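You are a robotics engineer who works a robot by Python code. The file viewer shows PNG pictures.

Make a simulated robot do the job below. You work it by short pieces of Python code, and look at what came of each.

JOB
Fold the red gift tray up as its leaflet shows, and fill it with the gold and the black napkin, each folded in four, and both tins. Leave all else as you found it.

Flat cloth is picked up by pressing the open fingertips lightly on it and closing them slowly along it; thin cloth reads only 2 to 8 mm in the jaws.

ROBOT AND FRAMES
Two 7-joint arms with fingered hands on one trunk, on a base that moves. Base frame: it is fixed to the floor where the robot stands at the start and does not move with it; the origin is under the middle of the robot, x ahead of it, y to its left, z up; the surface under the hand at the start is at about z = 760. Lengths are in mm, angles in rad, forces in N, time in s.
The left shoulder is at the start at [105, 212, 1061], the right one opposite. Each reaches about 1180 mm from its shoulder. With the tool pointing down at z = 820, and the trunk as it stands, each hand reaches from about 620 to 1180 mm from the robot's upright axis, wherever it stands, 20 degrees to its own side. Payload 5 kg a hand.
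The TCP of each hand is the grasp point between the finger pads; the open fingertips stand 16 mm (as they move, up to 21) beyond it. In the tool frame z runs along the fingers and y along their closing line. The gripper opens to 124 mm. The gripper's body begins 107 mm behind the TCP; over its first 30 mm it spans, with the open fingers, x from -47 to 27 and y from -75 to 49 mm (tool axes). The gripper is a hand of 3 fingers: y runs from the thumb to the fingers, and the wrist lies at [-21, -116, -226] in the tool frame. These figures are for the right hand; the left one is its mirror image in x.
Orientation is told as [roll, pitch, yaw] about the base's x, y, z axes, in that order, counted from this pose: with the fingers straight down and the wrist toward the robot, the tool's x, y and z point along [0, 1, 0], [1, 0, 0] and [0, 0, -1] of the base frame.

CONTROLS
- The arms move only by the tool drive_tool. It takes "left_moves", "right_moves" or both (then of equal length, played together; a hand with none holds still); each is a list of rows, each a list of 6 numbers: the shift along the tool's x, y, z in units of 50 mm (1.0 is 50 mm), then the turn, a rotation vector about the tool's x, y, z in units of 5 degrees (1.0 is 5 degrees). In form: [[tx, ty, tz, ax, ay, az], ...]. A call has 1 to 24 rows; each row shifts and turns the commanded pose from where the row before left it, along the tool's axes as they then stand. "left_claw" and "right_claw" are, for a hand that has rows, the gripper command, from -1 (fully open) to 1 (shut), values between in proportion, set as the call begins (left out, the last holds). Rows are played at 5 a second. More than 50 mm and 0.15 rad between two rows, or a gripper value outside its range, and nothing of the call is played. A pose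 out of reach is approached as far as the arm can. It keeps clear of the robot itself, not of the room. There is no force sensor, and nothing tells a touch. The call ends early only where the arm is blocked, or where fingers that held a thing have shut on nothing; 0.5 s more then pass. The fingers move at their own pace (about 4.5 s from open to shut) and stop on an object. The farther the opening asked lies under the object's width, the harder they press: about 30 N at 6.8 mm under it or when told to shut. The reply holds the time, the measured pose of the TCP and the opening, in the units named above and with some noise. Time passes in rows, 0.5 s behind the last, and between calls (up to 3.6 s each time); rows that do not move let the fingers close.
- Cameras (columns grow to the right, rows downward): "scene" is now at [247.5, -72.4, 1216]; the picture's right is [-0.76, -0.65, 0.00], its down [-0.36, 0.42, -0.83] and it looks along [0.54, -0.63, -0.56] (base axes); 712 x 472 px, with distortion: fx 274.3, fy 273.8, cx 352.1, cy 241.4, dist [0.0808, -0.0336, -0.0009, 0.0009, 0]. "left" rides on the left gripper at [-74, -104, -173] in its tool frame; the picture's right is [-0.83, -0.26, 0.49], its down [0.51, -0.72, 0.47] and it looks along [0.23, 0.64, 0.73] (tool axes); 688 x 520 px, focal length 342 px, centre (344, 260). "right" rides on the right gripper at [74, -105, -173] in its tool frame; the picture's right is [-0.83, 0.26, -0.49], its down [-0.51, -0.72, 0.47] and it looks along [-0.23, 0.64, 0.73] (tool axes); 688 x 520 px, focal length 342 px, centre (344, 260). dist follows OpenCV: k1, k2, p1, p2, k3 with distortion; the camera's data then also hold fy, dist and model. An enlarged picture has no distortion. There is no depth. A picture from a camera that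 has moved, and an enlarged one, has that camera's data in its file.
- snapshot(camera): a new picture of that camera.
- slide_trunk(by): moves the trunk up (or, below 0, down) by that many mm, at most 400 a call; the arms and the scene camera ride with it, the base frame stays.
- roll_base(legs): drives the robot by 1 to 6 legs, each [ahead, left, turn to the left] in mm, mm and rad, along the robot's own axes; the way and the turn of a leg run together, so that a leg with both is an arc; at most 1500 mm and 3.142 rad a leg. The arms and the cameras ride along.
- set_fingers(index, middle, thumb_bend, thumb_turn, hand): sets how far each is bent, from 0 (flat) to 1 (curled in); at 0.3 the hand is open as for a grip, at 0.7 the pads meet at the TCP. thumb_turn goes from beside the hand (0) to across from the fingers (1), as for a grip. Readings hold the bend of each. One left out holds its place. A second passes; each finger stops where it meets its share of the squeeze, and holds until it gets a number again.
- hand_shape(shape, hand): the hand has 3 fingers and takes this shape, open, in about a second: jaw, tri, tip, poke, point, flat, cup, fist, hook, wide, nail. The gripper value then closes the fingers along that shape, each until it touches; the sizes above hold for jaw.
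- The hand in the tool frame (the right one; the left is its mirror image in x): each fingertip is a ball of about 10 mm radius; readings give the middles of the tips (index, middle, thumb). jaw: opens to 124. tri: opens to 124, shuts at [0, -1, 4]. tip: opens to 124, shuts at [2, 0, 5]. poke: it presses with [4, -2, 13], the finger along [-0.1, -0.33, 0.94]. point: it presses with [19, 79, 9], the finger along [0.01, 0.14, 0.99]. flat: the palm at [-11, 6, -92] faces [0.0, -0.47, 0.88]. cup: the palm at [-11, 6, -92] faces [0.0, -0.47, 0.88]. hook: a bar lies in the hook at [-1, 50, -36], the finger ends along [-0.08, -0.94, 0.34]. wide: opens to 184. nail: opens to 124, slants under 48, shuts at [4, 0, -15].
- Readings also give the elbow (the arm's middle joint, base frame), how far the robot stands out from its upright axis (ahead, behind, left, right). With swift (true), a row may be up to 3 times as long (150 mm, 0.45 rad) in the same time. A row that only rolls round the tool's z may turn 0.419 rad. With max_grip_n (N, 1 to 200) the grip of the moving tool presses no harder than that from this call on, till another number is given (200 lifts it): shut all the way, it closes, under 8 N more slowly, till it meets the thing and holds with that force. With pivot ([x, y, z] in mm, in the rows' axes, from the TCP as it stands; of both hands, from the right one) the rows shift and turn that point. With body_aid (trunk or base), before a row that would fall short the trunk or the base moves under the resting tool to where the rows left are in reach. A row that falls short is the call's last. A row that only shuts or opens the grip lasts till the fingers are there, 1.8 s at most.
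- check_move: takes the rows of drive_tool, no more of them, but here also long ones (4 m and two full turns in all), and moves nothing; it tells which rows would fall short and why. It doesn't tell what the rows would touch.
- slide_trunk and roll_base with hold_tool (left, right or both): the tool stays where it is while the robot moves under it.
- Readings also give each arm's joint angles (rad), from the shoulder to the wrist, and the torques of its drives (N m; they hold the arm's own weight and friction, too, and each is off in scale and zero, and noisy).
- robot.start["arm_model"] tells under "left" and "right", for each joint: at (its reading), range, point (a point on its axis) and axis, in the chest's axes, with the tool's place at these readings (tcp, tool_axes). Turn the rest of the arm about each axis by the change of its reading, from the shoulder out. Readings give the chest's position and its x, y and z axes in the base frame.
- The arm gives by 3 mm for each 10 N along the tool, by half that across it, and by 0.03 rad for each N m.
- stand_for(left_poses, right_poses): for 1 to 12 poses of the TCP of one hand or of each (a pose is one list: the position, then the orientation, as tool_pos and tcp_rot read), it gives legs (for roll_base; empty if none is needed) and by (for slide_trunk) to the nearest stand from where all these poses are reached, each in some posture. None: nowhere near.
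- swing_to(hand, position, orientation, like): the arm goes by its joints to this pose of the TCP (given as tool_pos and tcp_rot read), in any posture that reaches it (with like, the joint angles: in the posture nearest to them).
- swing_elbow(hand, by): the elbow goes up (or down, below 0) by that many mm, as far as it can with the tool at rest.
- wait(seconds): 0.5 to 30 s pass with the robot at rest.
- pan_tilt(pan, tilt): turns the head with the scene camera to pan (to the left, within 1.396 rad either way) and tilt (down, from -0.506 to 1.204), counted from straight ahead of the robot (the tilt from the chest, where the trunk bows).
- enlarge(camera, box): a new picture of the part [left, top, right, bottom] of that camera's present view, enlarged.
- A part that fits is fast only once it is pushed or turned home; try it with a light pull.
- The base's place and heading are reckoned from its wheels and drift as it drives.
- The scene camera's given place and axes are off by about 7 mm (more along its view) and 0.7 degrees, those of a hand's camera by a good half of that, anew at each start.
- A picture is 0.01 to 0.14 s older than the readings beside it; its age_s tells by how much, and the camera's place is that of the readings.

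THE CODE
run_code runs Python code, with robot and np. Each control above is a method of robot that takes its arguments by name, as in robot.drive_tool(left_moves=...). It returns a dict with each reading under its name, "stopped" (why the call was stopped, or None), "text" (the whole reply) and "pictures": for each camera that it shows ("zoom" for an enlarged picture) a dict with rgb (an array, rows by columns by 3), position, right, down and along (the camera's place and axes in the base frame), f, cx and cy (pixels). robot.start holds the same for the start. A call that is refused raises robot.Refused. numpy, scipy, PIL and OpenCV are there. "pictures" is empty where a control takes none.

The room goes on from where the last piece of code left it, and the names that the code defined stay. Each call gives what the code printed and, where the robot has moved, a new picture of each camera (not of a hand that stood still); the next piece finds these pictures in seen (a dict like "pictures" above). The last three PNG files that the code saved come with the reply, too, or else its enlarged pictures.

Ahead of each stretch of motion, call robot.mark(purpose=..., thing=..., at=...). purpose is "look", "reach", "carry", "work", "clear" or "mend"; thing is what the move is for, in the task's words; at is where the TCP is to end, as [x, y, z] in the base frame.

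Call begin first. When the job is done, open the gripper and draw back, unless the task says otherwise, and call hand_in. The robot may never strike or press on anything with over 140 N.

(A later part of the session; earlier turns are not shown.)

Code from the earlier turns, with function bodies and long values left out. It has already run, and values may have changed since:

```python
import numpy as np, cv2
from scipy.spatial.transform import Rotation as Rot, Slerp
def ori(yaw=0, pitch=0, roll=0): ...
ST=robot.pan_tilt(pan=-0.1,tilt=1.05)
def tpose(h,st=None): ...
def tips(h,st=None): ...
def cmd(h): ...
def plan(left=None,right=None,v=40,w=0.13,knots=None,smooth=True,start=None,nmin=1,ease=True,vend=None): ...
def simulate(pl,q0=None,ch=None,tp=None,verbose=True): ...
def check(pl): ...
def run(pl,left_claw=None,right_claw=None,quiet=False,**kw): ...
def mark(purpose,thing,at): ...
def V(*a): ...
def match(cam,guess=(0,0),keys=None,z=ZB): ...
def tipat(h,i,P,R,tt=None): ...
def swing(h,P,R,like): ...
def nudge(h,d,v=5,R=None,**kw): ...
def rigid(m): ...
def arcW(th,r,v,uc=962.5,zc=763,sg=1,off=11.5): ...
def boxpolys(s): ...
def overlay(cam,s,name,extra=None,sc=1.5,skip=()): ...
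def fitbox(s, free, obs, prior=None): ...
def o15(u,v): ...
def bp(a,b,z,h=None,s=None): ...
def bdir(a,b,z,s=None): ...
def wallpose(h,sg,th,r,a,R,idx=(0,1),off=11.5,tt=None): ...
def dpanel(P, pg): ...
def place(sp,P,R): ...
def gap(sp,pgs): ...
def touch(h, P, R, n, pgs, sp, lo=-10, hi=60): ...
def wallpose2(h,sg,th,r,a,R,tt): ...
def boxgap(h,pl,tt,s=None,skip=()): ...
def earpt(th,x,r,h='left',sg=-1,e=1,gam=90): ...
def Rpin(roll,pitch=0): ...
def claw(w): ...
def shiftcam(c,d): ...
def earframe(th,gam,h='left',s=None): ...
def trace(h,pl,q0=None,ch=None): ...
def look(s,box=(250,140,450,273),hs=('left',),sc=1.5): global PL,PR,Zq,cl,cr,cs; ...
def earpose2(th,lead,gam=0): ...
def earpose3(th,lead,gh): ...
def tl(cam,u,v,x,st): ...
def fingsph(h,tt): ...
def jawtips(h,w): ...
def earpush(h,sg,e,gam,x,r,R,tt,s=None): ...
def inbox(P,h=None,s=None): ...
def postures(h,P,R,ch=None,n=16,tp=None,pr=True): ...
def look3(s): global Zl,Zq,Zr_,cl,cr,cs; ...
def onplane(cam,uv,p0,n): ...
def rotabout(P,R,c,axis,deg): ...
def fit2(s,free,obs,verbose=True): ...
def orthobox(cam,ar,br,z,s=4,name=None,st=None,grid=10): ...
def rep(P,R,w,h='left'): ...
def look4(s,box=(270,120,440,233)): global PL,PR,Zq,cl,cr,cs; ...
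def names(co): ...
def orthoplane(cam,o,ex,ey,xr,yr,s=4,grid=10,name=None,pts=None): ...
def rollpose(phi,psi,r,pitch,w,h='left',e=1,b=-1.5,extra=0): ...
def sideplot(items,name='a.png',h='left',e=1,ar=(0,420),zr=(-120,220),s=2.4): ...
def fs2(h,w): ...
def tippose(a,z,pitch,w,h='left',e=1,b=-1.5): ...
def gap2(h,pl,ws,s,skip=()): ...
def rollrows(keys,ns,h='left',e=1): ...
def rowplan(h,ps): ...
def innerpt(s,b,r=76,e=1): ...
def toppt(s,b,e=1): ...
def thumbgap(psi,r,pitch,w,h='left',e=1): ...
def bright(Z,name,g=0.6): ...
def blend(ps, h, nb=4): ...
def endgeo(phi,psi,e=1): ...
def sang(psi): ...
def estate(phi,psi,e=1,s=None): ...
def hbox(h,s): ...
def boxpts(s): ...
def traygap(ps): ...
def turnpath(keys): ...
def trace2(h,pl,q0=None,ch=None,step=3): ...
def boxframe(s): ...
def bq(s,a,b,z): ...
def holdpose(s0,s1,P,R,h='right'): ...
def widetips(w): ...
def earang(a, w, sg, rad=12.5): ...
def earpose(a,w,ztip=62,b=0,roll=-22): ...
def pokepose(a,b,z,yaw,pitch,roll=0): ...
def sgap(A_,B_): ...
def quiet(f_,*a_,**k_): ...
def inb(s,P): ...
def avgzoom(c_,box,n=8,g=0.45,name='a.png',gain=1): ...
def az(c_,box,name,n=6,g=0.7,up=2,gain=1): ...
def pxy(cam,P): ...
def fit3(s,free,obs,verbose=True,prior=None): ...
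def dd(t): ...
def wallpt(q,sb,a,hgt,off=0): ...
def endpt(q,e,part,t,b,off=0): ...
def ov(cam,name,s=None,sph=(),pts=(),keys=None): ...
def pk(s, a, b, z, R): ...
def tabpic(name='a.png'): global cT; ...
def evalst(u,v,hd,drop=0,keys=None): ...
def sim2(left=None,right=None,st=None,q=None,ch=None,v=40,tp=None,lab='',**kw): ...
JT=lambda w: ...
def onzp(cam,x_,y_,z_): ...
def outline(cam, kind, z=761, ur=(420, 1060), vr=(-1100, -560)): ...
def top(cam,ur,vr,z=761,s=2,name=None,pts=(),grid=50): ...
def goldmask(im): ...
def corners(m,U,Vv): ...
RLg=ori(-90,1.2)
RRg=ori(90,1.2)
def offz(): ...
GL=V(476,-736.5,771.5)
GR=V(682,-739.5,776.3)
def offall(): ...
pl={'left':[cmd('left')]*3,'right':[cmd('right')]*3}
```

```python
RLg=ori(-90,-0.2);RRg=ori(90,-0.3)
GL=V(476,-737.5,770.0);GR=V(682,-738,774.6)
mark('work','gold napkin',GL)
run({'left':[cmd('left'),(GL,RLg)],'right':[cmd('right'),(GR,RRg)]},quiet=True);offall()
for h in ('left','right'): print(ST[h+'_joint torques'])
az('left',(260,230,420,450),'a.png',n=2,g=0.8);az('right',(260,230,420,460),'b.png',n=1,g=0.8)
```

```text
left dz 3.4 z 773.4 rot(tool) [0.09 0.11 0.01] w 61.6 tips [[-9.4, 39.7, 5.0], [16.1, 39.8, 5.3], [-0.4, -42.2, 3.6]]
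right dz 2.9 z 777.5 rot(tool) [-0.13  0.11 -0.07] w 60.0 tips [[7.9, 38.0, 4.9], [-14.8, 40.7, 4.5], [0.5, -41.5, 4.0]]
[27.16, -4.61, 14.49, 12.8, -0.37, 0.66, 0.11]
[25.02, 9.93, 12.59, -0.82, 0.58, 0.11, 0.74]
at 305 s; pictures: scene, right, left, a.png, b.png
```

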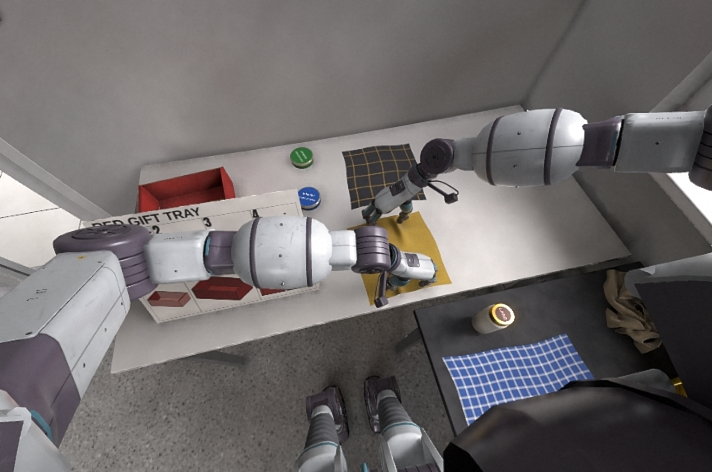

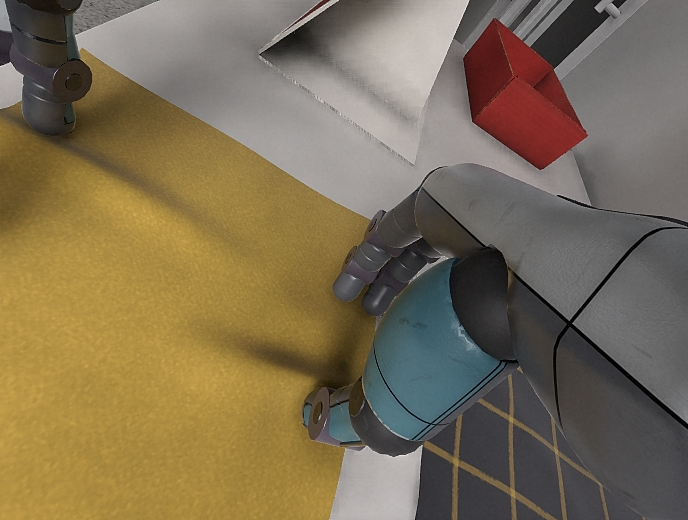

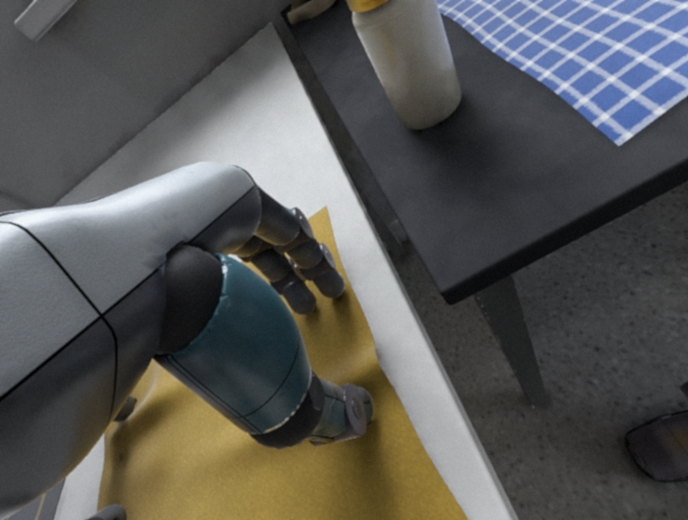

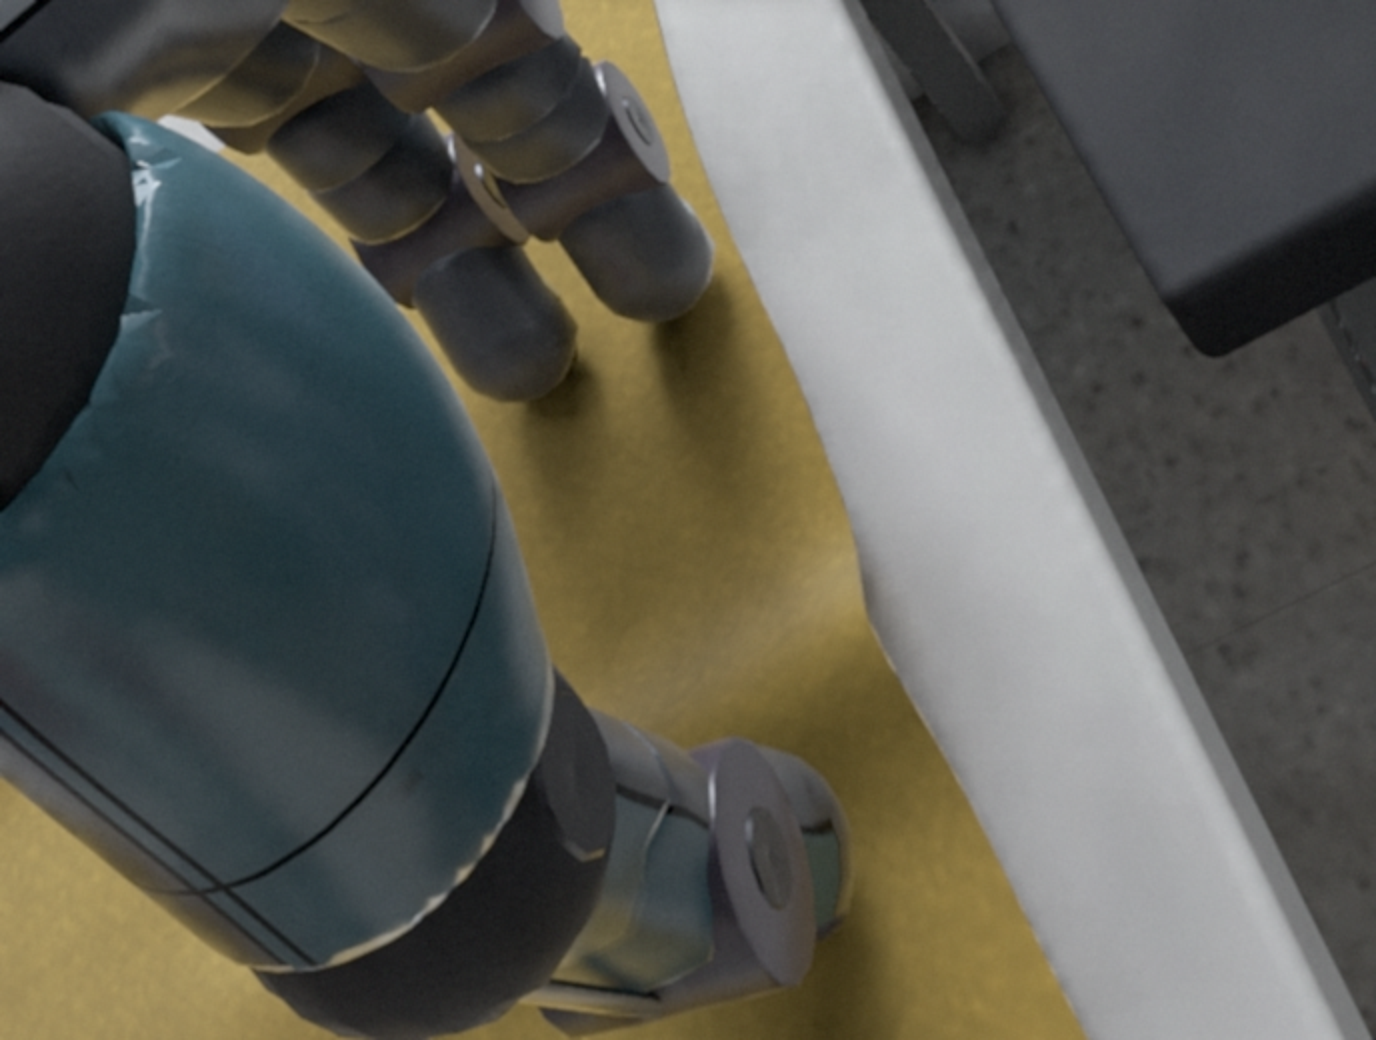

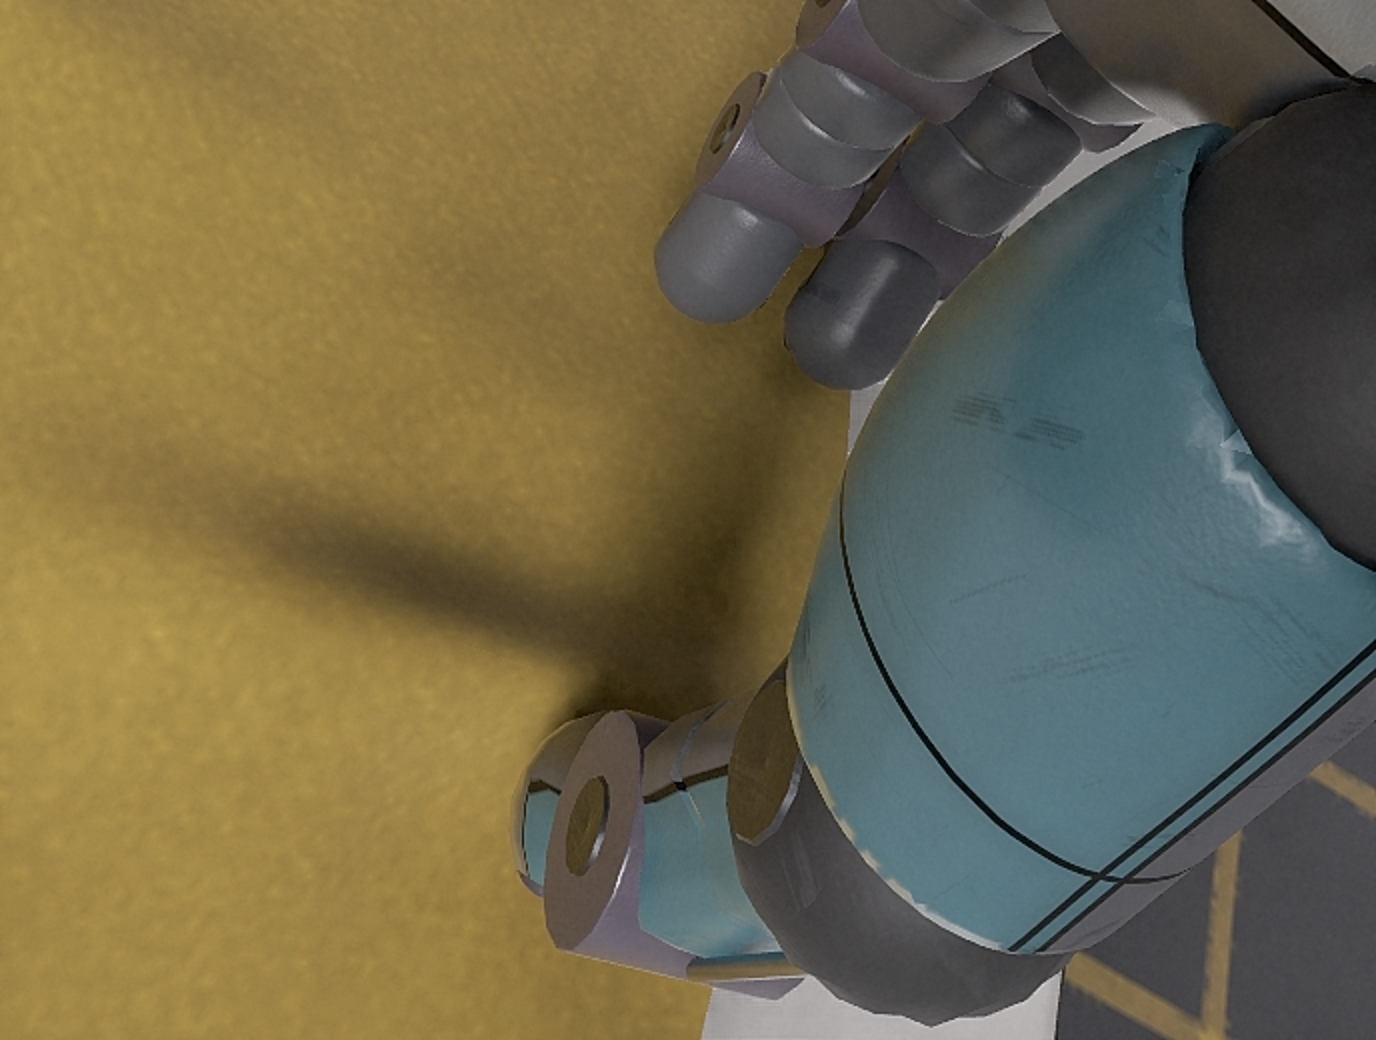

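```python
pl={'left':[cmd('left')]*3,'right':[cmd('right')]*3}
run(pl,left_claw=1,right_claw=1,max_grip_n=20,quiet=True);offall();print(ST['clock'])
cS2=az('scene',(330,190,490,320),'a.png',n=1,g=0.8);az('left',(220,180,460,480),'b.png',n=2,g=0.8);az('right',(0,40,440,480),'c.png',n=1,g=0.8)
```

```text
left dz 4.1 z 774.1 rot(tool) [0.09 0.23 0.01] w 0.0 tips [[-9.6, 4.7, 5.1], [15.8, 3.6, 5.4], [1.7, -11.6, 4.0]]
right dz 3.8 z 778.4 rot(tool) [ 0.1   0.17 -0.07] w 0.0 tips [[4.0, 4.2, 5.4], [-15.3, 3.7, 5.4], [-0.8, -13.2, 4.3]]
308.9
at 309 s; pictures: scene, right, left, a.png, b.png, c.png
```

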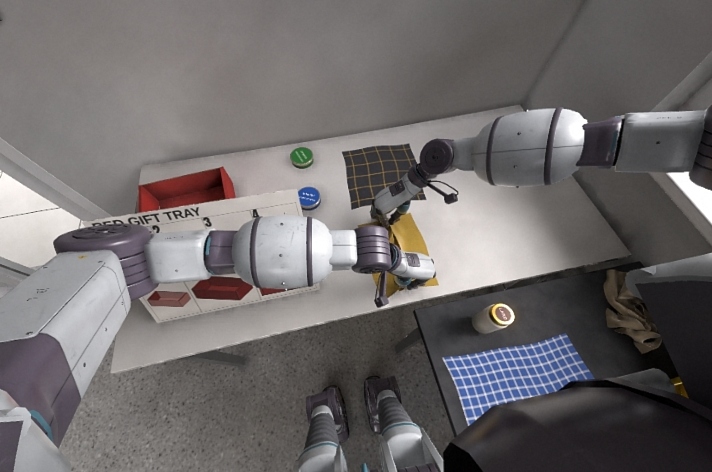

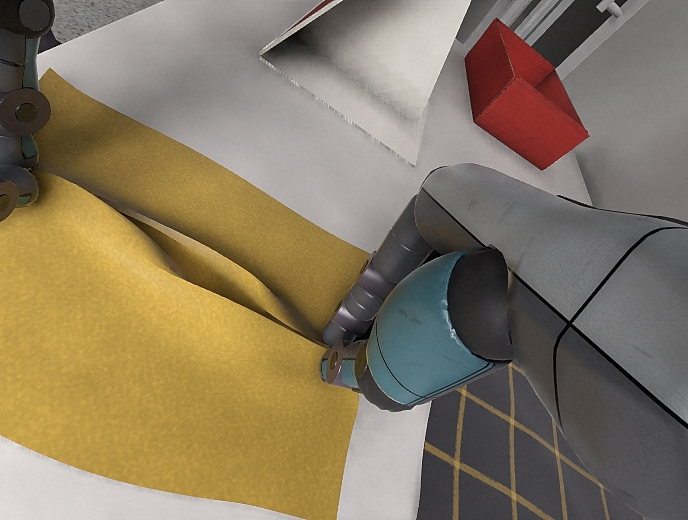

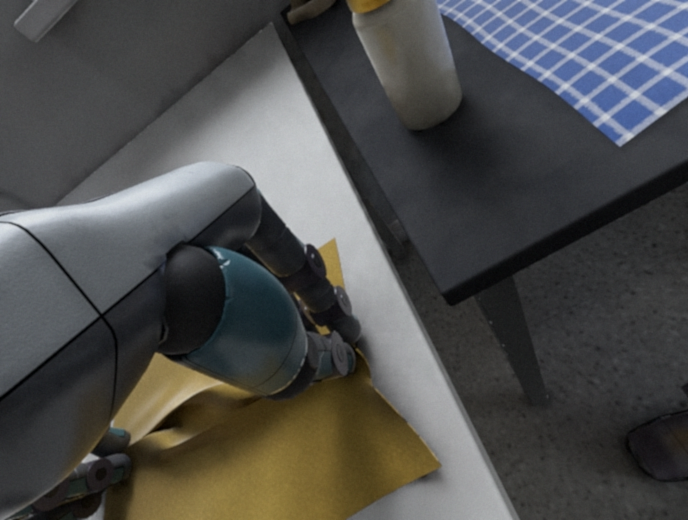

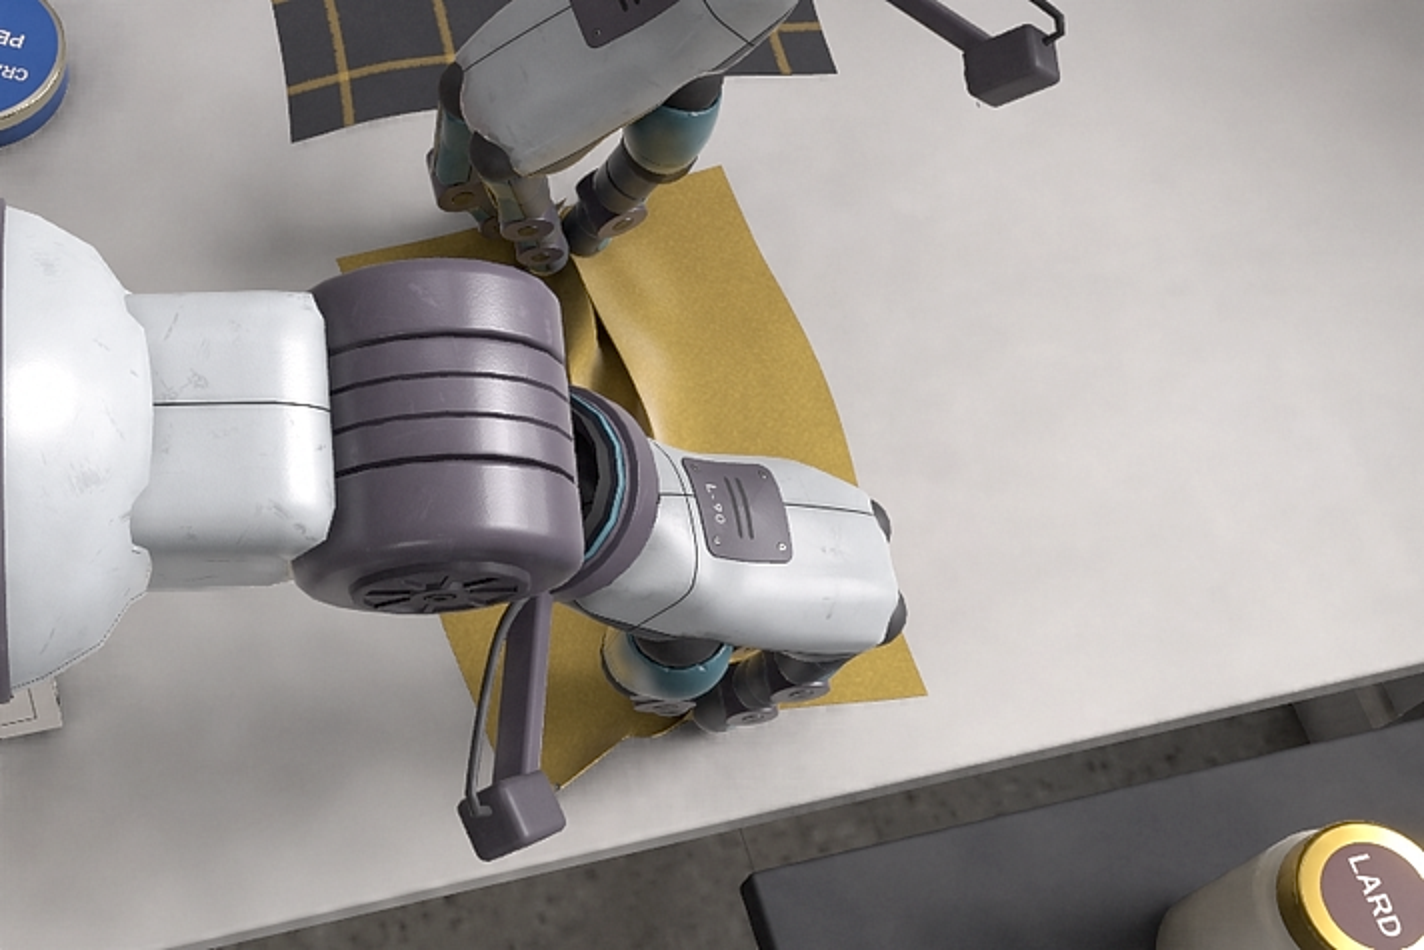

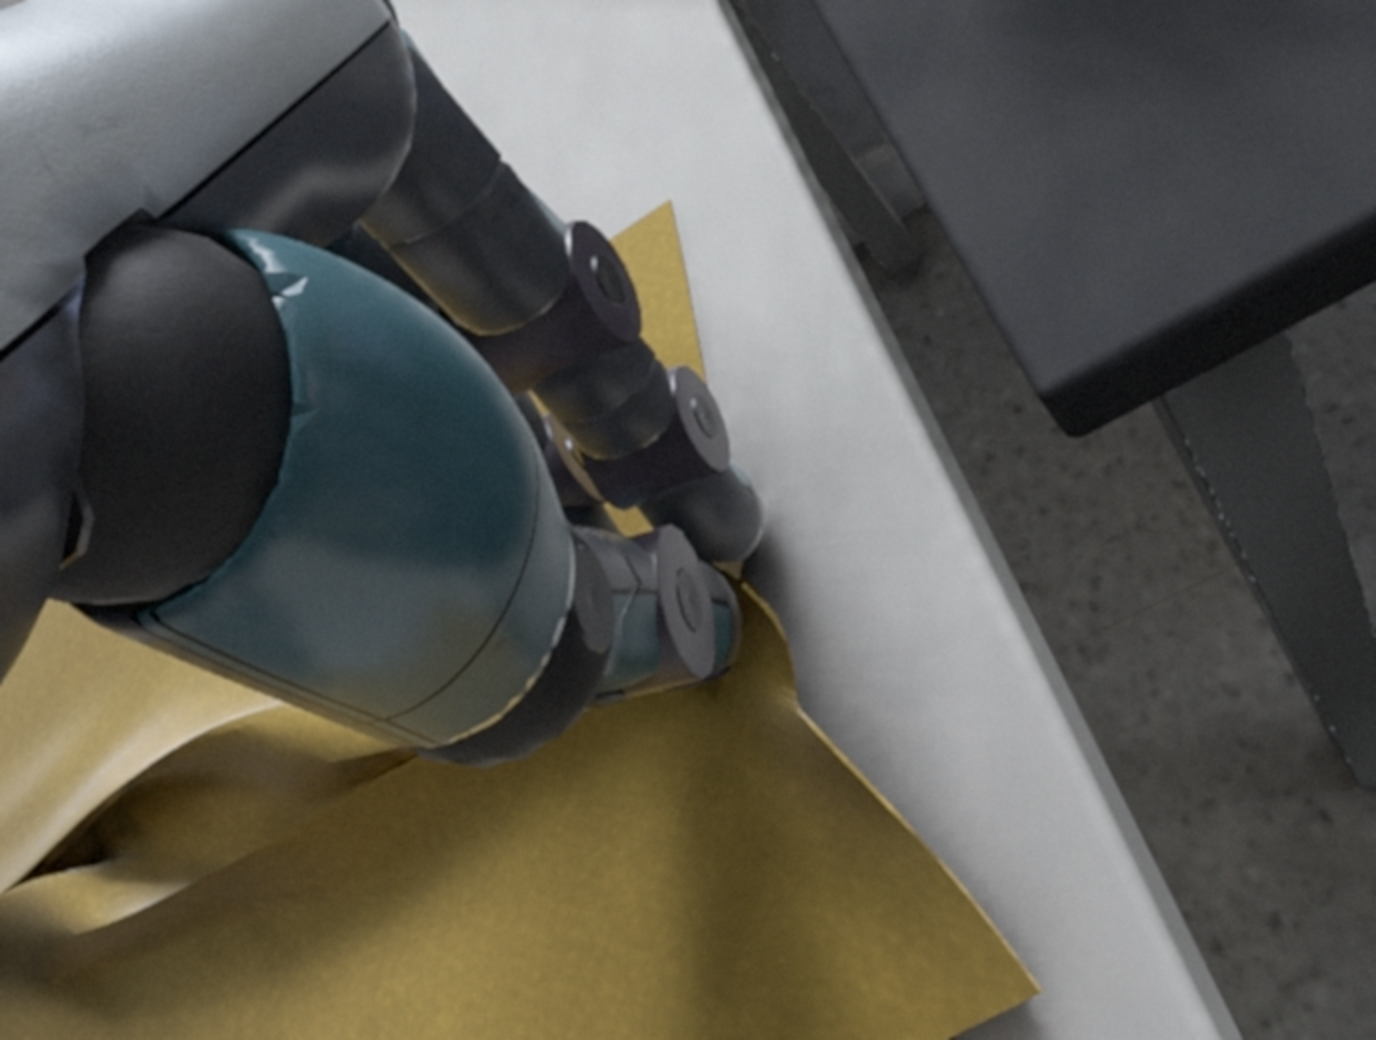

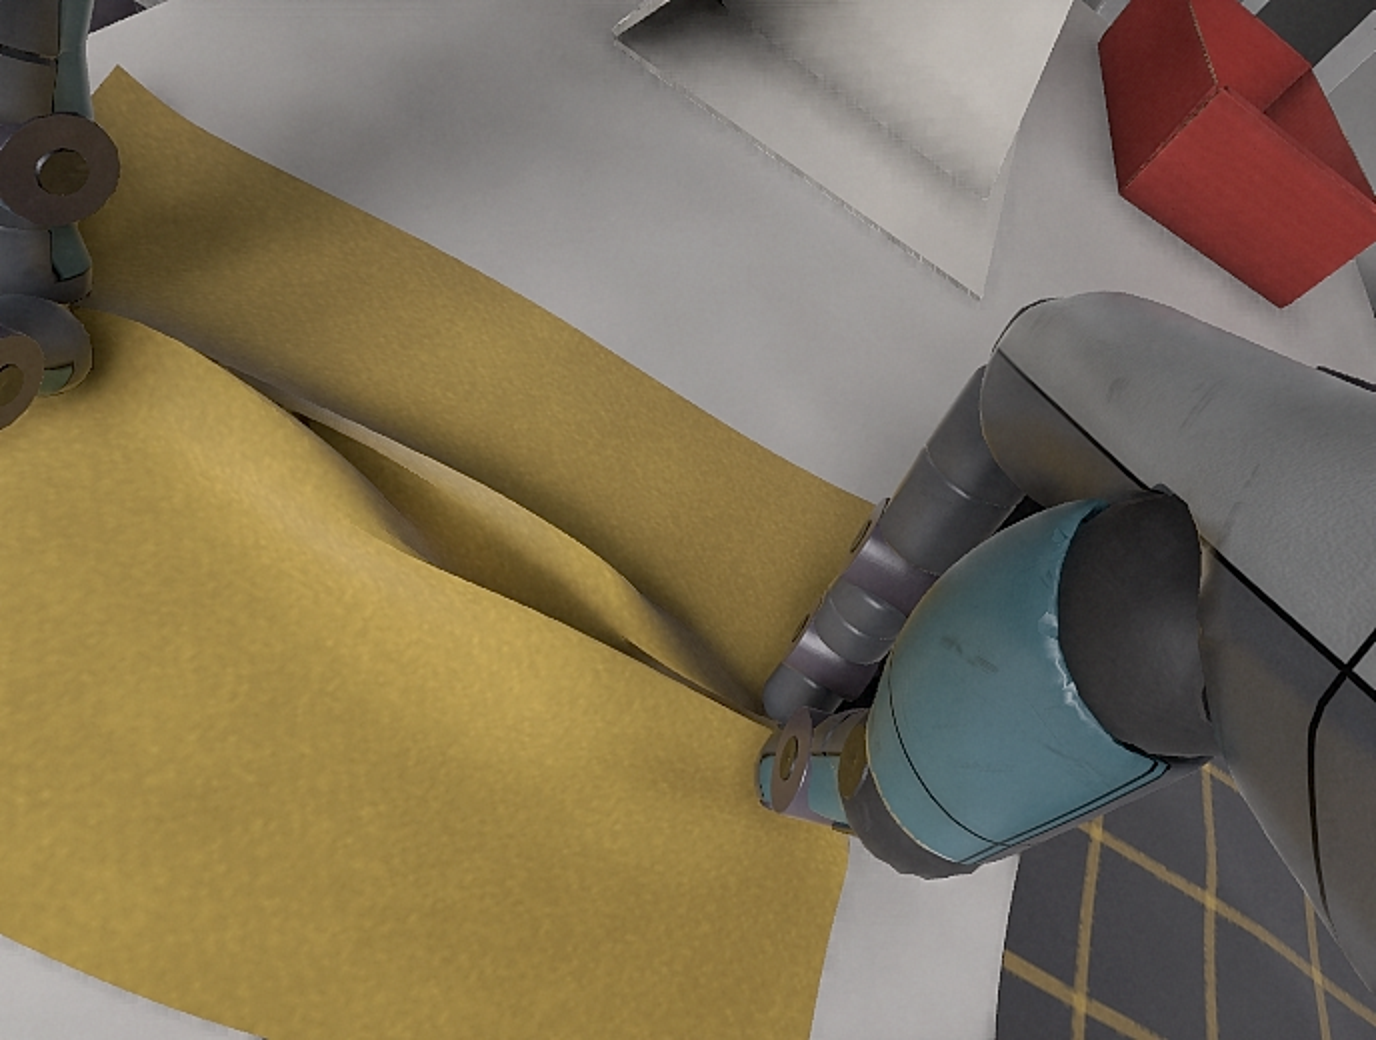

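```python
GL2=V(474.5,-737,882);GR2=V(683.5,-738.5,886.5)
mark('work','gold napkin',GL2)
pl=plan(left=[(GL2,RLg)],right=[(GR2,RRg)],v=14);simulate(pl,tp=JT(2))
run(pl,quiet=True);offall();print(ST['clock'])
cS2=az('scene',(330,190,490,320),'a.png',n=1,g=0.8);cL2=az('left',(0,100,560,520),'b.png',n=2,g=0.8);cR2=az('right',(0,40,560,520),'c.png',n=1,g=0.8)
```

```text
sim left 10 rows {'leaf': 57, 'table': -3, 'wall': 462, 'err': 0, 'dq': 0} q [ 1.18  0.37 -1.68  2.14  0.79 -0.98  0.28] elbow [ 568. -185. 1116.]
sim right 10 rows {'leaf': 183, 'table': 2, 'wall': 334, 'err': 0, 'dq': 0} q [ 1.46  1.06 -1.77  1.89  1.86 -0.76 -1.02] elbow [  421. -1147.  1284.]
between arms 115
left dz -0.4 z 881.6 rot(tool) [ 0.09  0.11 -0.11] w 0.0 tips [[-8.1, 2.8, 4.4], [15.8, 3.6, 5.4], [3.5, -9.6, 4.4]]
right dz -0.2 z 886.3 rot(tool) [-0.01  0.11 -0.07] w 0.0 tips [[4.0, 4.2, 5.4], [-15.7, 3.0, 4.9], [-2.2, -13.9, 3.7]]
312.0
at 313 s; pictures: scene, right, left, a.png, b.png, c.png
```

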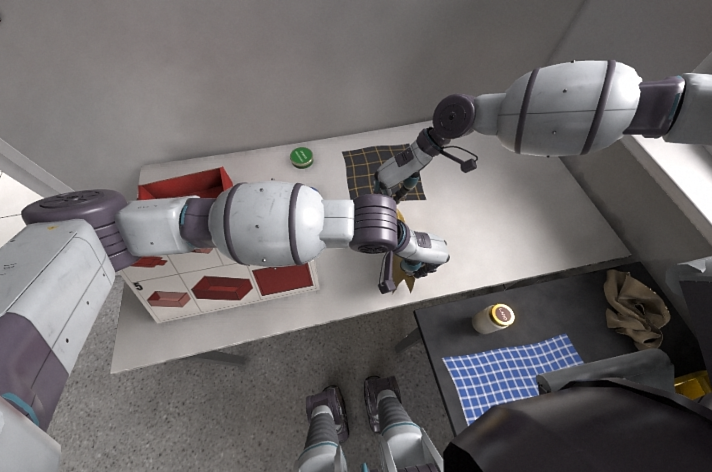

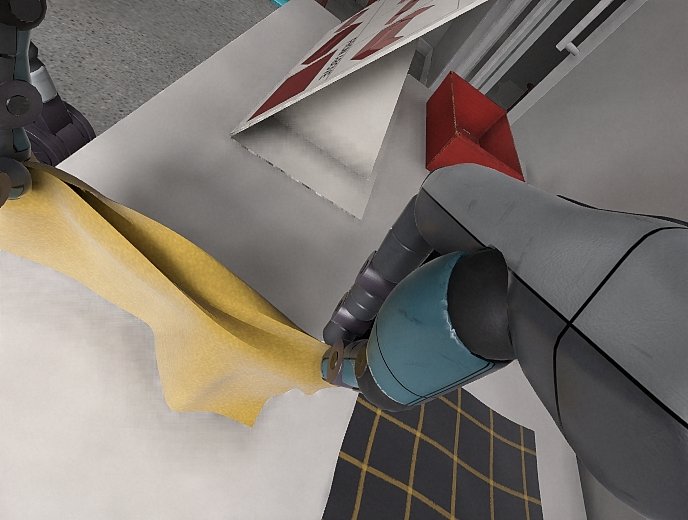

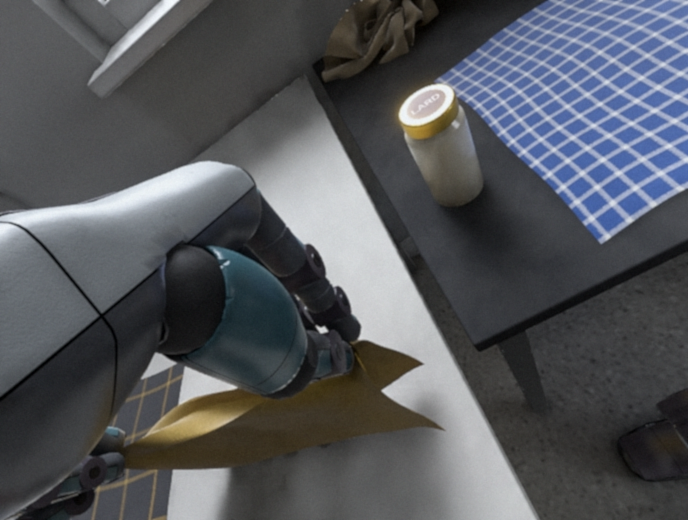

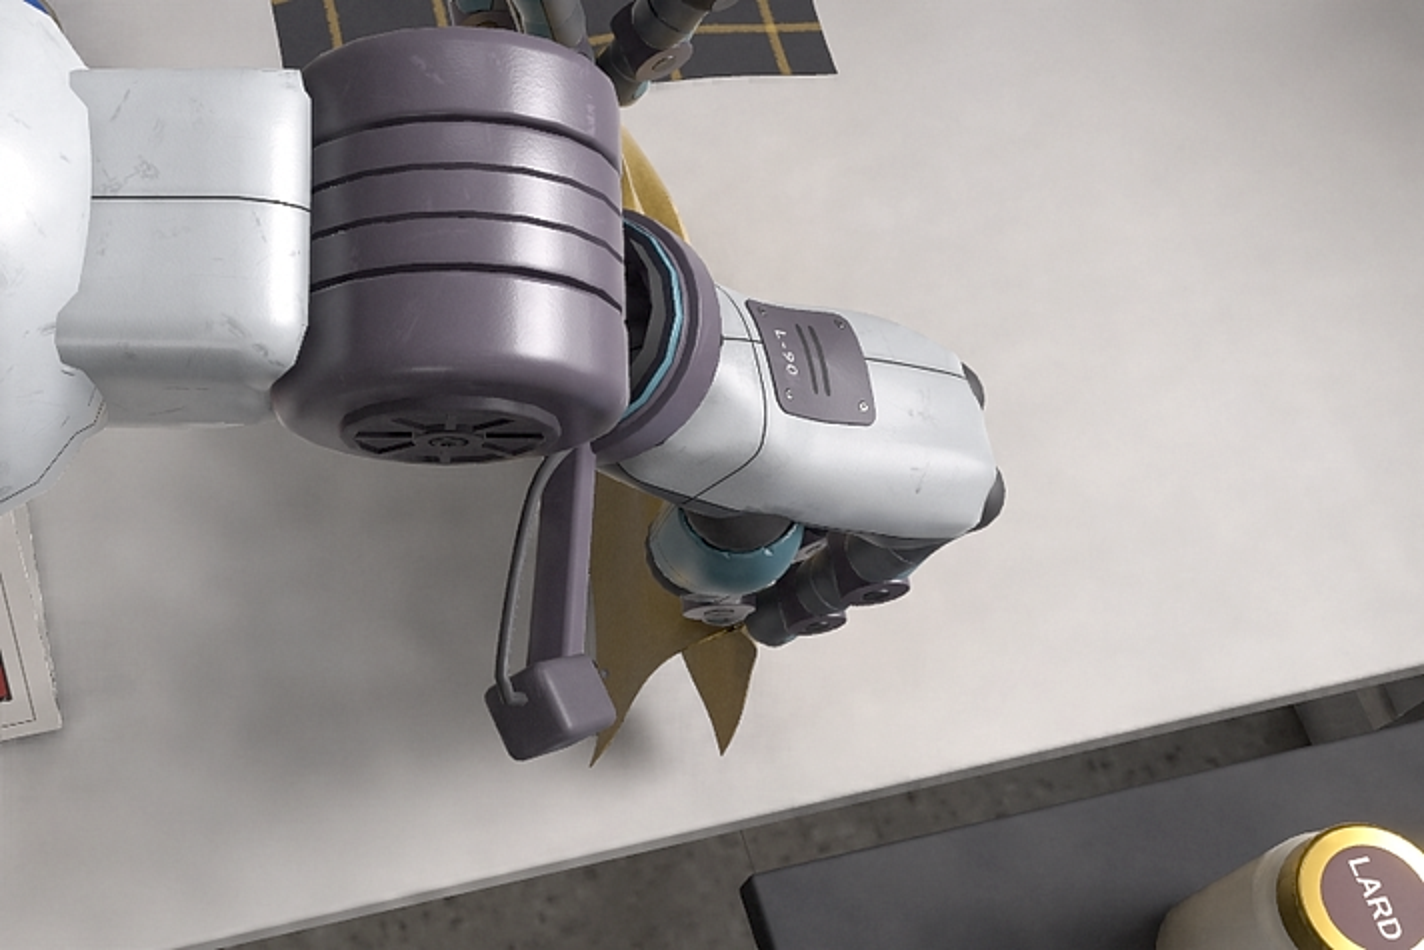

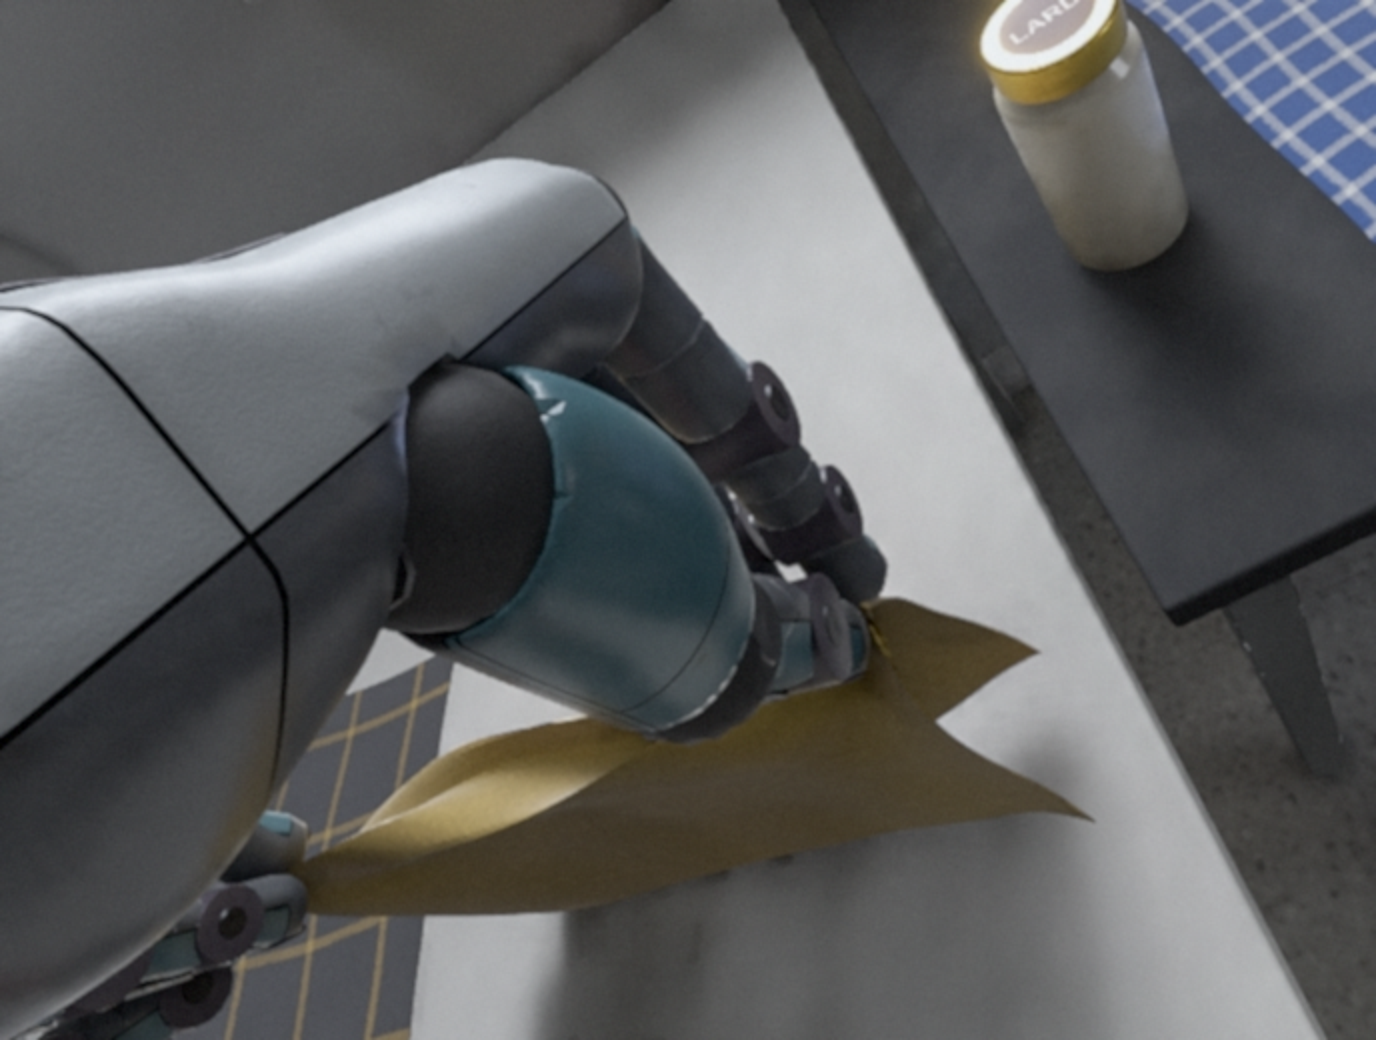

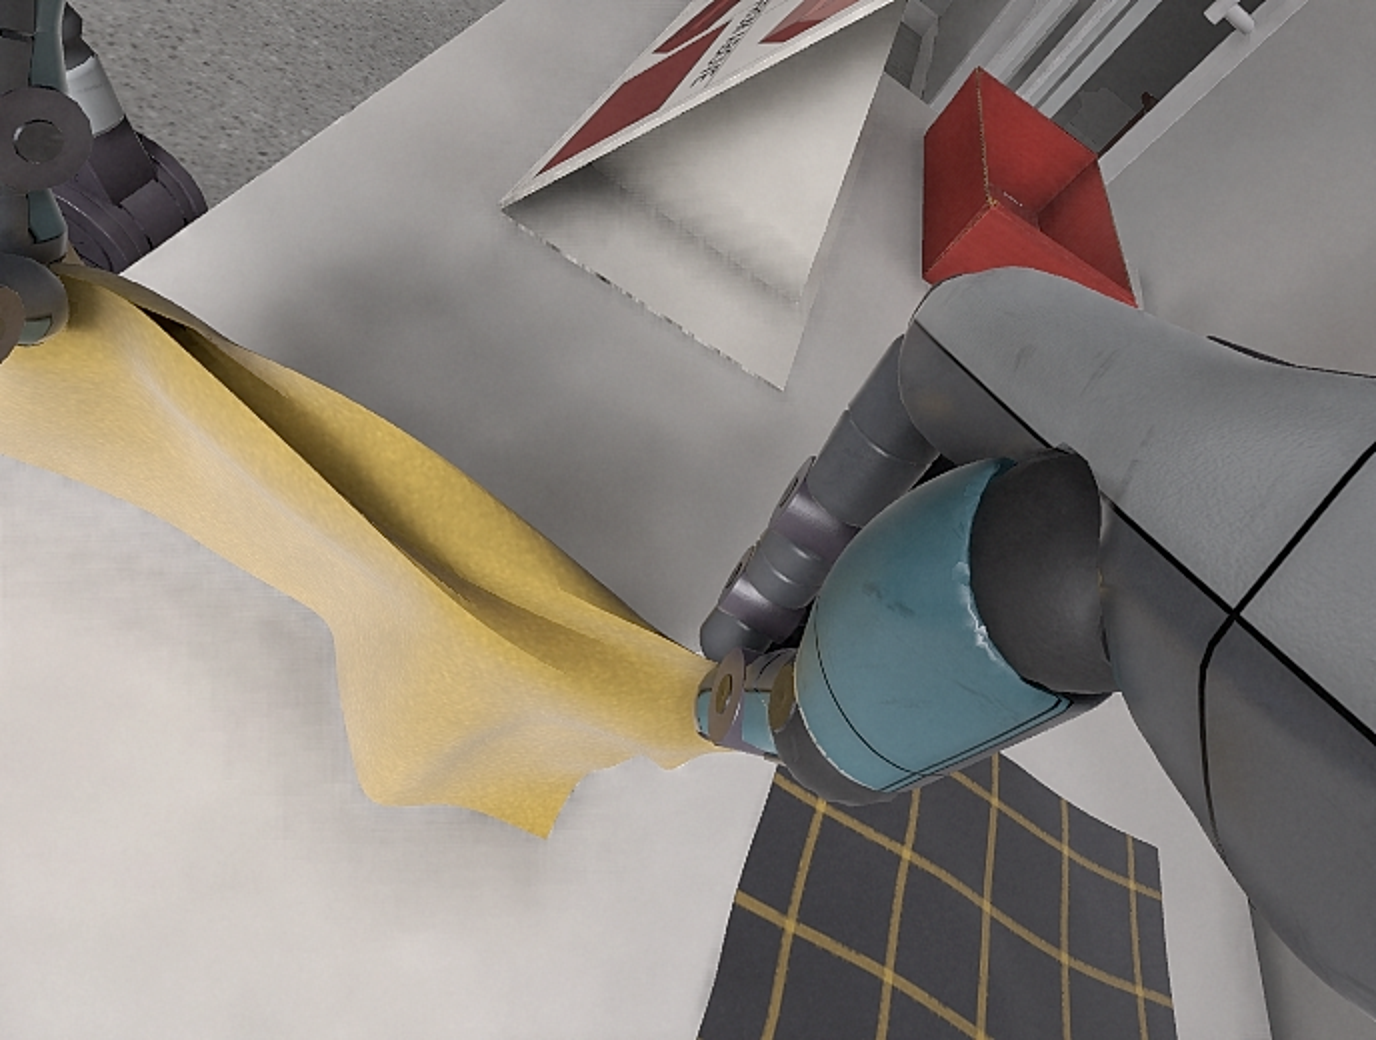

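```python
def tri2(*obs):
    A=np.zeros((3,3));b=np.zeros(3);L=[]
    for cam,(x_,y_) in obs:
        p=onzp(cam,x_,y_,0);d=p-cam['position'];d/=np.linalg.norm(d);M=np.eye(3)-np.outer(d,d);A+=M;b+=M@cam['position'];L.append((M,cam['position']))
    P=np.linalg.solve(A,b);return P.round(1),[round(float(np.linalg.norm(M@(P-c_))),1) for M,c_ in L]
print('left layer near corner',tri2((cS2,(590,767)),(cL2,(1096,820))))
print('right layer near corner',tri2((cS2,(722,755)),(cL2,(1042,652))))
print('jar lid',tri2((cS2,(1375,880)),(cL2,(1050,25))))
print('flare',[onzp(cR2,380,800,z_).round() for z_ in (762,780)],'corner',[onzp(cR2,548,838,z_).round() for z_ in (762,780)])
for e_ in (-890,-905):
    pl=plan(left=[(V(478,-765,888),RLg),(V(483,-830,845),ori(-90,-10)),(V(486,e_,782),ori(-90,-22))],right=[(V(687,-766.5,892.5),RRg),(V(692,-831.5,849.5),ori(90,10)),(V(695,e_-1.5,786.5),ori(90,22))],v=14);simulate(pl,tp=JT(2))
```

```text
left layer near corner (array([ 470.8, -703.2,  705.7]), [3.0, 3.0])
right layer near corner (array([ 453.9, -748.8,  750.9]), [2.5, 2.5])
jar lid (array([ 339.4, -902.7,  871.3]), [1.0, 1.0])
flare [array([ 620., -793.,  762.]), array([ 619., -796.,  780.])] corner [array([ 679., -784.,  762.]), array([ 675., -787.,  780.])]
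sim left 16 rows {'leaf': 44, 'table': 2, 'wall': 439, 'err': 0, 'dq': 1} q [ 1.18 -0.16 -1.79  1.52  0.95 -1.19  0.23] elbow [ 570. -435. 1109.]
sim right 16 rows {'leaf': 185, 'table': 8, 'wall': 322, 'err': 0, 'dq': 1} q [ 1.07  1.1  -1.53  1.36  2.61 -1.04 -2.01] elbow [  366. -1157.  1213.]
between arms 118
sim left 17 rows {'leaf': 44, 'table': 2, 'wall': 439, 'err': 0, 'dq': 1} q [ 1.17 -0.19 -1.78  1.48  0.96 -1.19  0.22] elbow [ 566. -449. 1110.]
sim right 17 rows {'leaf': 185, 'table': 8, 'wall': 322, 'err': 0, 'dq': 1} q [ 1.07  1.11 -1.53  1.33  2.62 -1.07 -2.03] elbow [  364. -1158.  1214.]
between arms 113
at 313 s; pictures: none, as the robot has not moved
```

```python
e_=-900
pl=plan(left=[(V(477,-765,889),RLg),(V(481,-830,846),ori(-90,-10)),(V(484,e_,782.5),ori(-90,-22))],right=[(V(688,-766.5,893.5),RRg),(V(692,-831.5,850.5),ori(90,10)),(V(695,e_-1.5,787),ori(90,22))],v=16);check(pl)
mark('work','gold napkin',pl['left'][-1][0])
run(pl,quiet=True);offall();print(ST['clock'])
cS2=az('scene',(350,190,510,320),'a.png',n=1,g=0.8);cL2=az('left',(0,100,560,520),'b.png',n=2,g=0.8);cR2=az('right',(0,40,560,520),'c.png',n=1,g=0.8)
```

```text
check: every row is in reach
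left fingertips at the last pose, as now bent (base frame): [[148.0, -1007.0, 777.0], [171.0, -1016.0, 775.0], [163.0, -1000.0, 782.0]]
right fingertips at the last pose, as now bent (base frame): [[353.0, -1074.0, 784.0], [371.0, -1083.0, 784.0], [353.0, -1093.0, 779.0]]
left dz 0.1 z 782.6 rot(tool) [ 0.12 -0.05  0.17] w 0.0 tips [[-8.1, 2.8, 4.4], [16.8, 3.5, 5.5], [3.0, -8.5, 4.2]]
right dz 0.2 z 787.2 rot(tool) [-0.12 -0.12 -0.12] w 0.0 tips [[4.0, 4.2, 5.4], [-14.8, 2.8, 4.2], [-0.9, -13.7, 2.8]]
316.2
at 316 s; pictures: scene, right, left, a.png, b.png, c.png
```

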